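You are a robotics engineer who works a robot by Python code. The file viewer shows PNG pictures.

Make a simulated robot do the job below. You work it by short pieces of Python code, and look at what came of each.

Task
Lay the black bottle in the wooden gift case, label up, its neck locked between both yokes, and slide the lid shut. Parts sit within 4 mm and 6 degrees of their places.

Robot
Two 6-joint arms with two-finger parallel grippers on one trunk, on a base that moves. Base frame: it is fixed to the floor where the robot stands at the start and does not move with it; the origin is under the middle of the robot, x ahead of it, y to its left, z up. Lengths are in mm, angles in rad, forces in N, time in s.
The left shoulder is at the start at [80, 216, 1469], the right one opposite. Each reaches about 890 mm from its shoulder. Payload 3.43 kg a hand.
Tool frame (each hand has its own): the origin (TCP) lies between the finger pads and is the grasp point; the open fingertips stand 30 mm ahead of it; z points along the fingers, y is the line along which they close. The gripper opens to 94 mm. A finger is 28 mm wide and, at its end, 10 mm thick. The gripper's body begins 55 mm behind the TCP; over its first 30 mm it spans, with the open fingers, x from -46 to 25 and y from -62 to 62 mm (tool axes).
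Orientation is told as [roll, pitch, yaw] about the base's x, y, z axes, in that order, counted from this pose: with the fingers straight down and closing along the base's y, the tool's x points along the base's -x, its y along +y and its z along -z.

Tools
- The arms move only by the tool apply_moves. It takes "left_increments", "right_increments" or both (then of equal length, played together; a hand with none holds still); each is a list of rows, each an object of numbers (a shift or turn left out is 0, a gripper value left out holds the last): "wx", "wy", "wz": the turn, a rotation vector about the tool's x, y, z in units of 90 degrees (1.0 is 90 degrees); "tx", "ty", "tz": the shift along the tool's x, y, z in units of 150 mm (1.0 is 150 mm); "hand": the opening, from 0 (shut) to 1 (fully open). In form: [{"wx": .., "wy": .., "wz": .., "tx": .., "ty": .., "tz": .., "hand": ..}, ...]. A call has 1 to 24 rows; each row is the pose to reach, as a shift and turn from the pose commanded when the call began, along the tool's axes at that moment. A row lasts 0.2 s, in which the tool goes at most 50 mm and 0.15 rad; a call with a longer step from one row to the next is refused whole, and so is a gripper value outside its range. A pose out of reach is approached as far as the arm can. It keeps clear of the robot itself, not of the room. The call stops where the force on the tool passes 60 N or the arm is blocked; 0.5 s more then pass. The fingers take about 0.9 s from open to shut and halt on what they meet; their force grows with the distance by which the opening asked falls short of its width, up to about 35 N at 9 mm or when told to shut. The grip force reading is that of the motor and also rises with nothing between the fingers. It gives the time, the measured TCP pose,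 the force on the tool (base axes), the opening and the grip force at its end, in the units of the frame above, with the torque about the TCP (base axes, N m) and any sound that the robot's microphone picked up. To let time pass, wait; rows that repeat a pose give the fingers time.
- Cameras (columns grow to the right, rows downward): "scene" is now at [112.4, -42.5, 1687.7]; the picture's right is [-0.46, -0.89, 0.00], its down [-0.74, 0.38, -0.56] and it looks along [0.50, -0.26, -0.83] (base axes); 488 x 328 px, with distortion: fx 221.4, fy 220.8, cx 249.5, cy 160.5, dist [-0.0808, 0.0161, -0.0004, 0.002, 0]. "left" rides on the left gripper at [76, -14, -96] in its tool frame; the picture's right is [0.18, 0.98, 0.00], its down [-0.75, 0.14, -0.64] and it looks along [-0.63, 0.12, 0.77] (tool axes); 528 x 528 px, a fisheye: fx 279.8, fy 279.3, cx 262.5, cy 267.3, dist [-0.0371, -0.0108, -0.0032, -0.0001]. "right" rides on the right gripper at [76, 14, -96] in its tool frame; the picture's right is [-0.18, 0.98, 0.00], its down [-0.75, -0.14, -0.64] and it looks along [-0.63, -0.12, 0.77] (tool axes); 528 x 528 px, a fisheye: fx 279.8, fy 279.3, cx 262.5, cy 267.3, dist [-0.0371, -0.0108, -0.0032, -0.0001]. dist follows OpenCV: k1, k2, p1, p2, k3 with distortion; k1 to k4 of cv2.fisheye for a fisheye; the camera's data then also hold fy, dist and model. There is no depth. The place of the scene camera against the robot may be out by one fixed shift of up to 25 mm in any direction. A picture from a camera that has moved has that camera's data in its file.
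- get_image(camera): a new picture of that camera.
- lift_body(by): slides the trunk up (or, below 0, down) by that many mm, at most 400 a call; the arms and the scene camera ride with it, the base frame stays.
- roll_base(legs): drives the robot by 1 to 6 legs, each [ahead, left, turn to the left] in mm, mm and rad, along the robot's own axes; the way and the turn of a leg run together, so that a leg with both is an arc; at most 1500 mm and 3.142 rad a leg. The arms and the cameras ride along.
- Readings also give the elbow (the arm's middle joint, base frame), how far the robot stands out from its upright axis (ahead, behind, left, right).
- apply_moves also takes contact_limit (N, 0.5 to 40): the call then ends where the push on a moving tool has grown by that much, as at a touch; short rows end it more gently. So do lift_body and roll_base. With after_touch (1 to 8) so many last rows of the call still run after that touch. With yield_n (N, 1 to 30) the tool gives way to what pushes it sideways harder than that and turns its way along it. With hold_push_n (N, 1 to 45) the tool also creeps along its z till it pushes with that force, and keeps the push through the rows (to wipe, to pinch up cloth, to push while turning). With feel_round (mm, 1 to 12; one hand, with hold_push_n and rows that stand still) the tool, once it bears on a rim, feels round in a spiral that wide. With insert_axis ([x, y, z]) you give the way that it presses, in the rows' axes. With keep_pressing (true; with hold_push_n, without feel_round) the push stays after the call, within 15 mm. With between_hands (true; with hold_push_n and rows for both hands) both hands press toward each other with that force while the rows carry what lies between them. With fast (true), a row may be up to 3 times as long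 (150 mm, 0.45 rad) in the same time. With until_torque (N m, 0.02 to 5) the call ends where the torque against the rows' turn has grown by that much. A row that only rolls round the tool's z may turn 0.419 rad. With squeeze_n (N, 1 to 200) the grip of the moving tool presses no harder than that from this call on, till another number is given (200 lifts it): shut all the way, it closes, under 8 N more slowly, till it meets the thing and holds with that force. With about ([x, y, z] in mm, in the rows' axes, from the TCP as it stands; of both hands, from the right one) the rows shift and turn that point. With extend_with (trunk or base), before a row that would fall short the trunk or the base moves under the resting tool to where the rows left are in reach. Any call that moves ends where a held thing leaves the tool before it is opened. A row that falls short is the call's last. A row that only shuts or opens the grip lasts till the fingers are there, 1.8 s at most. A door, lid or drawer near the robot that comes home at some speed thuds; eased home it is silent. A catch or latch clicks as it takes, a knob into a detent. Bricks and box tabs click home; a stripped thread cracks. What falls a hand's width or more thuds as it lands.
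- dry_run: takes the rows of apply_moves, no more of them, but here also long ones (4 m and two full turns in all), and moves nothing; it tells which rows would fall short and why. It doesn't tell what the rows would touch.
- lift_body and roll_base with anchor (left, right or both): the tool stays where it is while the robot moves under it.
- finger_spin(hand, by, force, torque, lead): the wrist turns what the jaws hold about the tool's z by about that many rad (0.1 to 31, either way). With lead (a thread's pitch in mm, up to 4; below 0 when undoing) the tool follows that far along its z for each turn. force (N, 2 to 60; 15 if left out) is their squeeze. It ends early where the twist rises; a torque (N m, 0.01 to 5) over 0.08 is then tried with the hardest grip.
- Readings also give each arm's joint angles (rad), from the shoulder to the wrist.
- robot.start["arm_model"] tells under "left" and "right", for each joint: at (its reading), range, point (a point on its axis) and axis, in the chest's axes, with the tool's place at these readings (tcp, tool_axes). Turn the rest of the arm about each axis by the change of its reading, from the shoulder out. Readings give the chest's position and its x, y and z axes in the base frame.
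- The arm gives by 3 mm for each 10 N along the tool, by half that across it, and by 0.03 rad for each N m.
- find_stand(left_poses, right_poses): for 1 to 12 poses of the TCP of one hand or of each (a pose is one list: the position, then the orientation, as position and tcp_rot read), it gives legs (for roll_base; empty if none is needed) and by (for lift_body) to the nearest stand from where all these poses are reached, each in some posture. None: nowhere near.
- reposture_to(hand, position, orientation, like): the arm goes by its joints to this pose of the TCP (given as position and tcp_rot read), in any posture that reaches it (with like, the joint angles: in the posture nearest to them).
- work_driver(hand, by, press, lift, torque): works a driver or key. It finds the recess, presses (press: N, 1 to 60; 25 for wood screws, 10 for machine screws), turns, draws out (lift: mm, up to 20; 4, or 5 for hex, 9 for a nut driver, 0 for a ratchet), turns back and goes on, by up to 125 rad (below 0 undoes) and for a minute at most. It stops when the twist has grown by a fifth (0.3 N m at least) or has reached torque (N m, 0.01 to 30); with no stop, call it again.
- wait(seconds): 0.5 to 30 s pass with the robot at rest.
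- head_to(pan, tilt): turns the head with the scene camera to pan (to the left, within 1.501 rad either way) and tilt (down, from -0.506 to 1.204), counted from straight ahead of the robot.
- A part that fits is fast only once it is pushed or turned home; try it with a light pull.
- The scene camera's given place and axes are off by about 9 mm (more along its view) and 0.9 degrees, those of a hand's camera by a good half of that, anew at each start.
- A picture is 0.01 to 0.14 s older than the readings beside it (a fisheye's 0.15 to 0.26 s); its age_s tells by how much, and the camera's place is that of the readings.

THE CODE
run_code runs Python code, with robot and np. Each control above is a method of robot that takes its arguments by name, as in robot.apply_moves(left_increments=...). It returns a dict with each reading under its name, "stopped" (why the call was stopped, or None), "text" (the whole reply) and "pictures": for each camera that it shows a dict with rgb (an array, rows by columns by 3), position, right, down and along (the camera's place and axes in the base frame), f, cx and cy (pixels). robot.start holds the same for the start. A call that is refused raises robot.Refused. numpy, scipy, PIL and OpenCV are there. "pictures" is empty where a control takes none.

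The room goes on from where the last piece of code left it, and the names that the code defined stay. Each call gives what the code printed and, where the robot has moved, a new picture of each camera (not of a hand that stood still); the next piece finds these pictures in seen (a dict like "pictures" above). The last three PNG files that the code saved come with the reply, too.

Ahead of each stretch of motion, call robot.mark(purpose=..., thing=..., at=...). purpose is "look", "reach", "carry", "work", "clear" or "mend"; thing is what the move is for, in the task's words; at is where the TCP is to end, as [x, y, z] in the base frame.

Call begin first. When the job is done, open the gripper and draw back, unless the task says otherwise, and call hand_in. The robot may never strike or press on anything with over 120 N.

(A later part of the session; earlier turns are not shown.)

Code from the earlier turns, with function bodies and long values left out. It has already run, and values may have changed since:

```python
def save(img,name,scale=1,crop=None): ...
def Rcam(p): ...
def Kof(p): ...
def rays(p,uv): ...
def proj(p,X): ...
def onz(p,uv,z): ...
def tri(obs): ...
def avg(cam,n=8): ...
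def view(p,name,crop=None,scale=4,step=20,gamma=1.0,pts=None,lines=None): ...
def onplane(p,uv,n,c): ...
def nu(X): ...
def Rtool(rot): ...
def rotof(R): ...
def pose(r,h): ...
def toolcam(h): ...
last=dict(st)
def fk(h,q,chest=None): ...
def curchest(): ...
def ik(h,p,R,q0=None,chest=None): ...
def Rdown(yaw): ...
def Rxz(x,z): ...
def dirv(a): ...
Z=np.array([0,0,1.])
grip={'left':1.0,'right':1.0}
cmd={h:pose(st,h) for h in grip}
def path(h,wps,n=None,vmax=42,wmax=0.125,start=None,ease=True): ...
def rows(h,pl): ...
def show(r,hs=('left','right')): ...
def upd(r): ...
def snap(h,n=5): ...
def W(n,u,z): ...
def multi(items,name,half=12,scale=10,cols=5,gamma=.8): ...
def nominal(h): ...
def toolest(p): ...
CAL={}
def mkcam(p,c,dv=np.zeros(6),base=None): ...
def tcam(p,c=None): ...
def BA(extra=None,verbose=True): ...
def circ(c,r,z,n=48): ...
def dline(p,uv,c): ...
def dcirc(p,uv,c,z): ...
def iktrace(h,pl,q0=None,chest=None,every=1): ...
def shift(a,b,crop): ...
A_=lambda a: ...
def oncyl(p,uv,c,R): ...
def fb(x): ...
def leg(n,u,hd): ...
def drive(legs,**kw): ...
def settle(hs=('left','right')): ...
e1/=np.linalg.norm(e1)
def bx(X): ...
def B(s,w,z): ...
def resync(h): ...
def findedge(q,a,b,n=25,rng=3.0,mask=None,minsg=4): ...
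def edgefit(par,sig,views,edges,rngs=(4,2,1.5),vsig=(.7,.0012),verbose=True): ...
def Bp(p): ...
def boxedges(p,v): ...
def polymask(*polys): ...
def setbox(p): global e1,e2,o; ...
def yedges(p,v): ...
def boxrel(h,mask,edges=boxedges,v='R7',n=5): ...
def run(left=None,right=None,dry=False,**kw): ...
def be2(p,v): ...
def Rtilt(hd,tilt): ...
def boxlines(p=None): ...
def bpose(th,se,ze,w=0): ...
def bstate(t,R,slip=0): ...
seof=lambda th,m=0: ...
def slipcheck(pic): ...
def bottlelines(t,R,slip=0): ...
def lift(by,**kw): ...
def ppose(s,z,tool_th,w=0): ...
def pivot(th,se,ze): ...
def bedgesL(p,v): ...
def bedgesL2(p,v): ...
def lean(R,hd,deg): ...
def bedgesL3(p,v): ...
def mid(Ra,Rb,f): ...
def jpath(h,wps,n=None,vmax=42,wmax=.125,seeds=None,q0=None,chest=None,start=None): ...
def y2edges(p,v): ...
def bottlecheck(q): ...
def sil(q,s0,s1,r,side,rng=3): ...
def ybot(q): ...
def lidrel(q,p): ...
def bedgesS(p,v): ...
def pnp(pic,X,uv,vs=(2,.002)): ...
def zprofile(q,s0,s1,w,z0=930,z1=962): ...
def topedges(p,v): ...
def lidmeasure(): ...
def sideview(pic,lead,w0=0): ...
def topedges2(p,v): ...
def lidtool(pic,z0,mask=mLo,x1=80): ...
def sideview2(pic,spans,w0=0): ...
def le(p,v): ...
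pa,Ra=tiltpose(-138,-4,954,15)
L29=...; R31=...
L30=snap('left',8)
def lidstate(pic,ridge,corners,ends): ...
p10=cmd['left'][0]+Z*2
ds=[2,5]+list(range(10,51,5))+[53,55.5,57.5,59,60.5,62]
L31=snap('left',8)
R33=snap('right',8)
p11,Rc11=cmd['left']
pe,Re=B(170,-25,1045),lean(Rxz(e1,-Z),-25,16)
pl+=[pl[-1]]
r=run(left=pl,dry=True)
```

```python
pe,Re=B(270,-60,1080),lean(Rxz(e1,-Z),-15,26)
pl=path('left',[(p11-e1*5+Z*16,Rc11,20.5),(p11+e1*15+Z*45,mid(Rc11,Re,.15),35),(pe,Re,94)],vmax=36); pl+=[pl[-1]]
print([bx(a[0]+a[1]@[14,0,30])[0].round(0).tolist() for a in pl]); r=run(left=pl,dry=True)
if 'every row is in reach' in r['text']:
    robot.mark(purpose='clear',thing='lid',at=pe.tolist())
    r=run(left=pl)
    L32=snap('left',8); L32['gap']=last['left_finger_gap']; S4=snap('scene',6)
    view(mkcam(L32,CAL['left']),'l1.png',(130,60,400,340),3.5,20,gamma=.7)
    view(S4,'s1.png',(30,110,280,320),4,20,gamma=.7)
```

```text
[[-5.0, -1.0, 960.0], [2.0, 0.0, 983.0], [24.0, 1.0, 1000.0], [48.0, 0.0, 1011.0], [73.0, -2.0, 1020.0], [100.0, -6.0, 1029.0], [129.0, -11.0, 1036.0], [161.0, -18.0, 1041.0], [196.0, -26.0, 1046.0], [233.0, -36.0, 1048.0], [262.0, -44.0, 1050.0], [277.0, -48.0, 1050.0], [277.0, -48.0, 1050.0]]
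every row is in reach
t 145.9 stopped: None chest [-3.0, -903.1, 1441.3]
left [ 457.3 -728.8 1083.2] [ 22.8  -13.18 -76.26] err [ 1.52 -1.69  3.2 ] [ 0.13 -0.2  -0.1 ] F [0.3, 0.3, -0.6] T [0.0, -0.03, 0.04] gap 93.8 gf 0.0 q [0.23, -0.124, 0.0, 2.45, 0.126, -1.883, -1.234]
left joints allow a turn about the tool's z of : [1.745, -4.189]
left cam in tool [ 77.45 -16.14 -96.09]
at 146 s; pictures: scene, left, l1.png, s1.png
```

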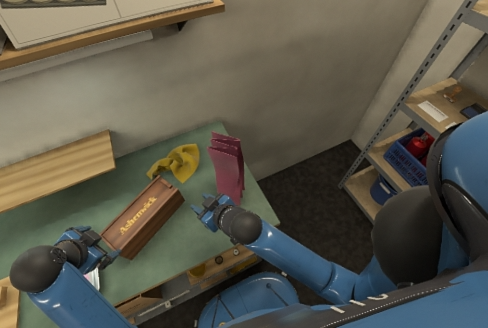

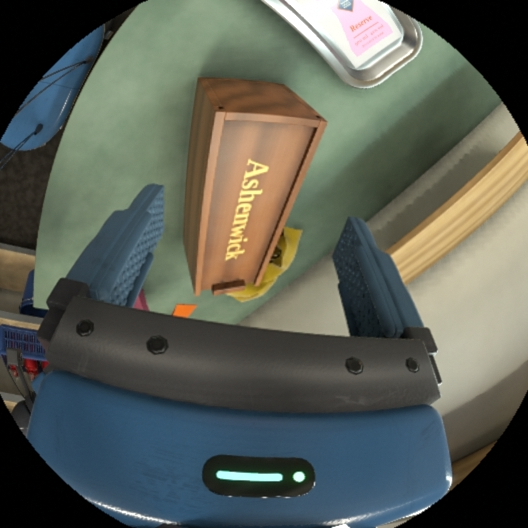

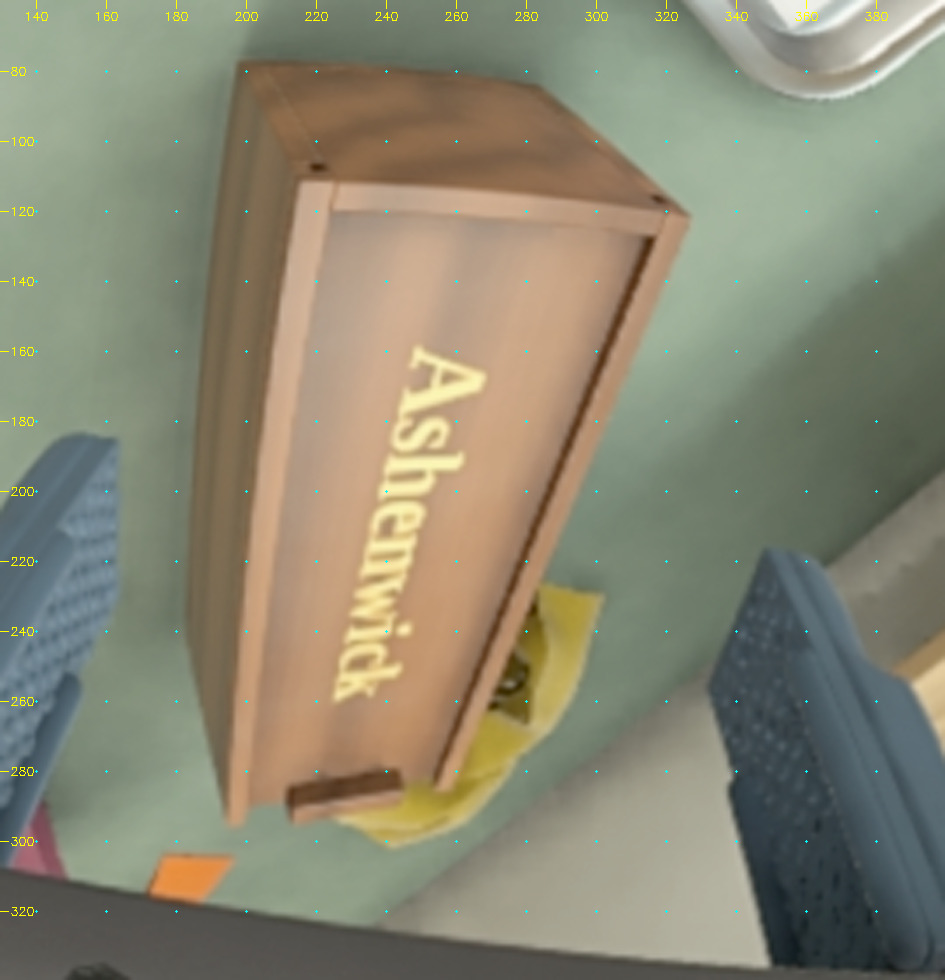

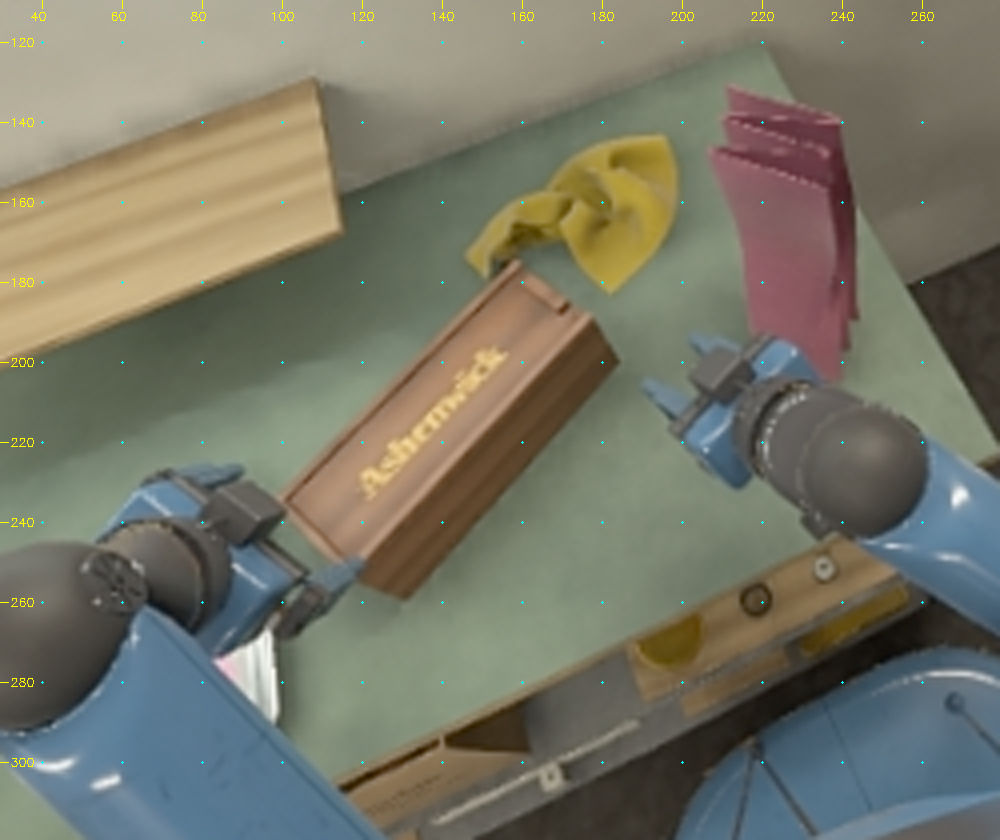

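Request:
hand_in()

```text
Handed in.
```

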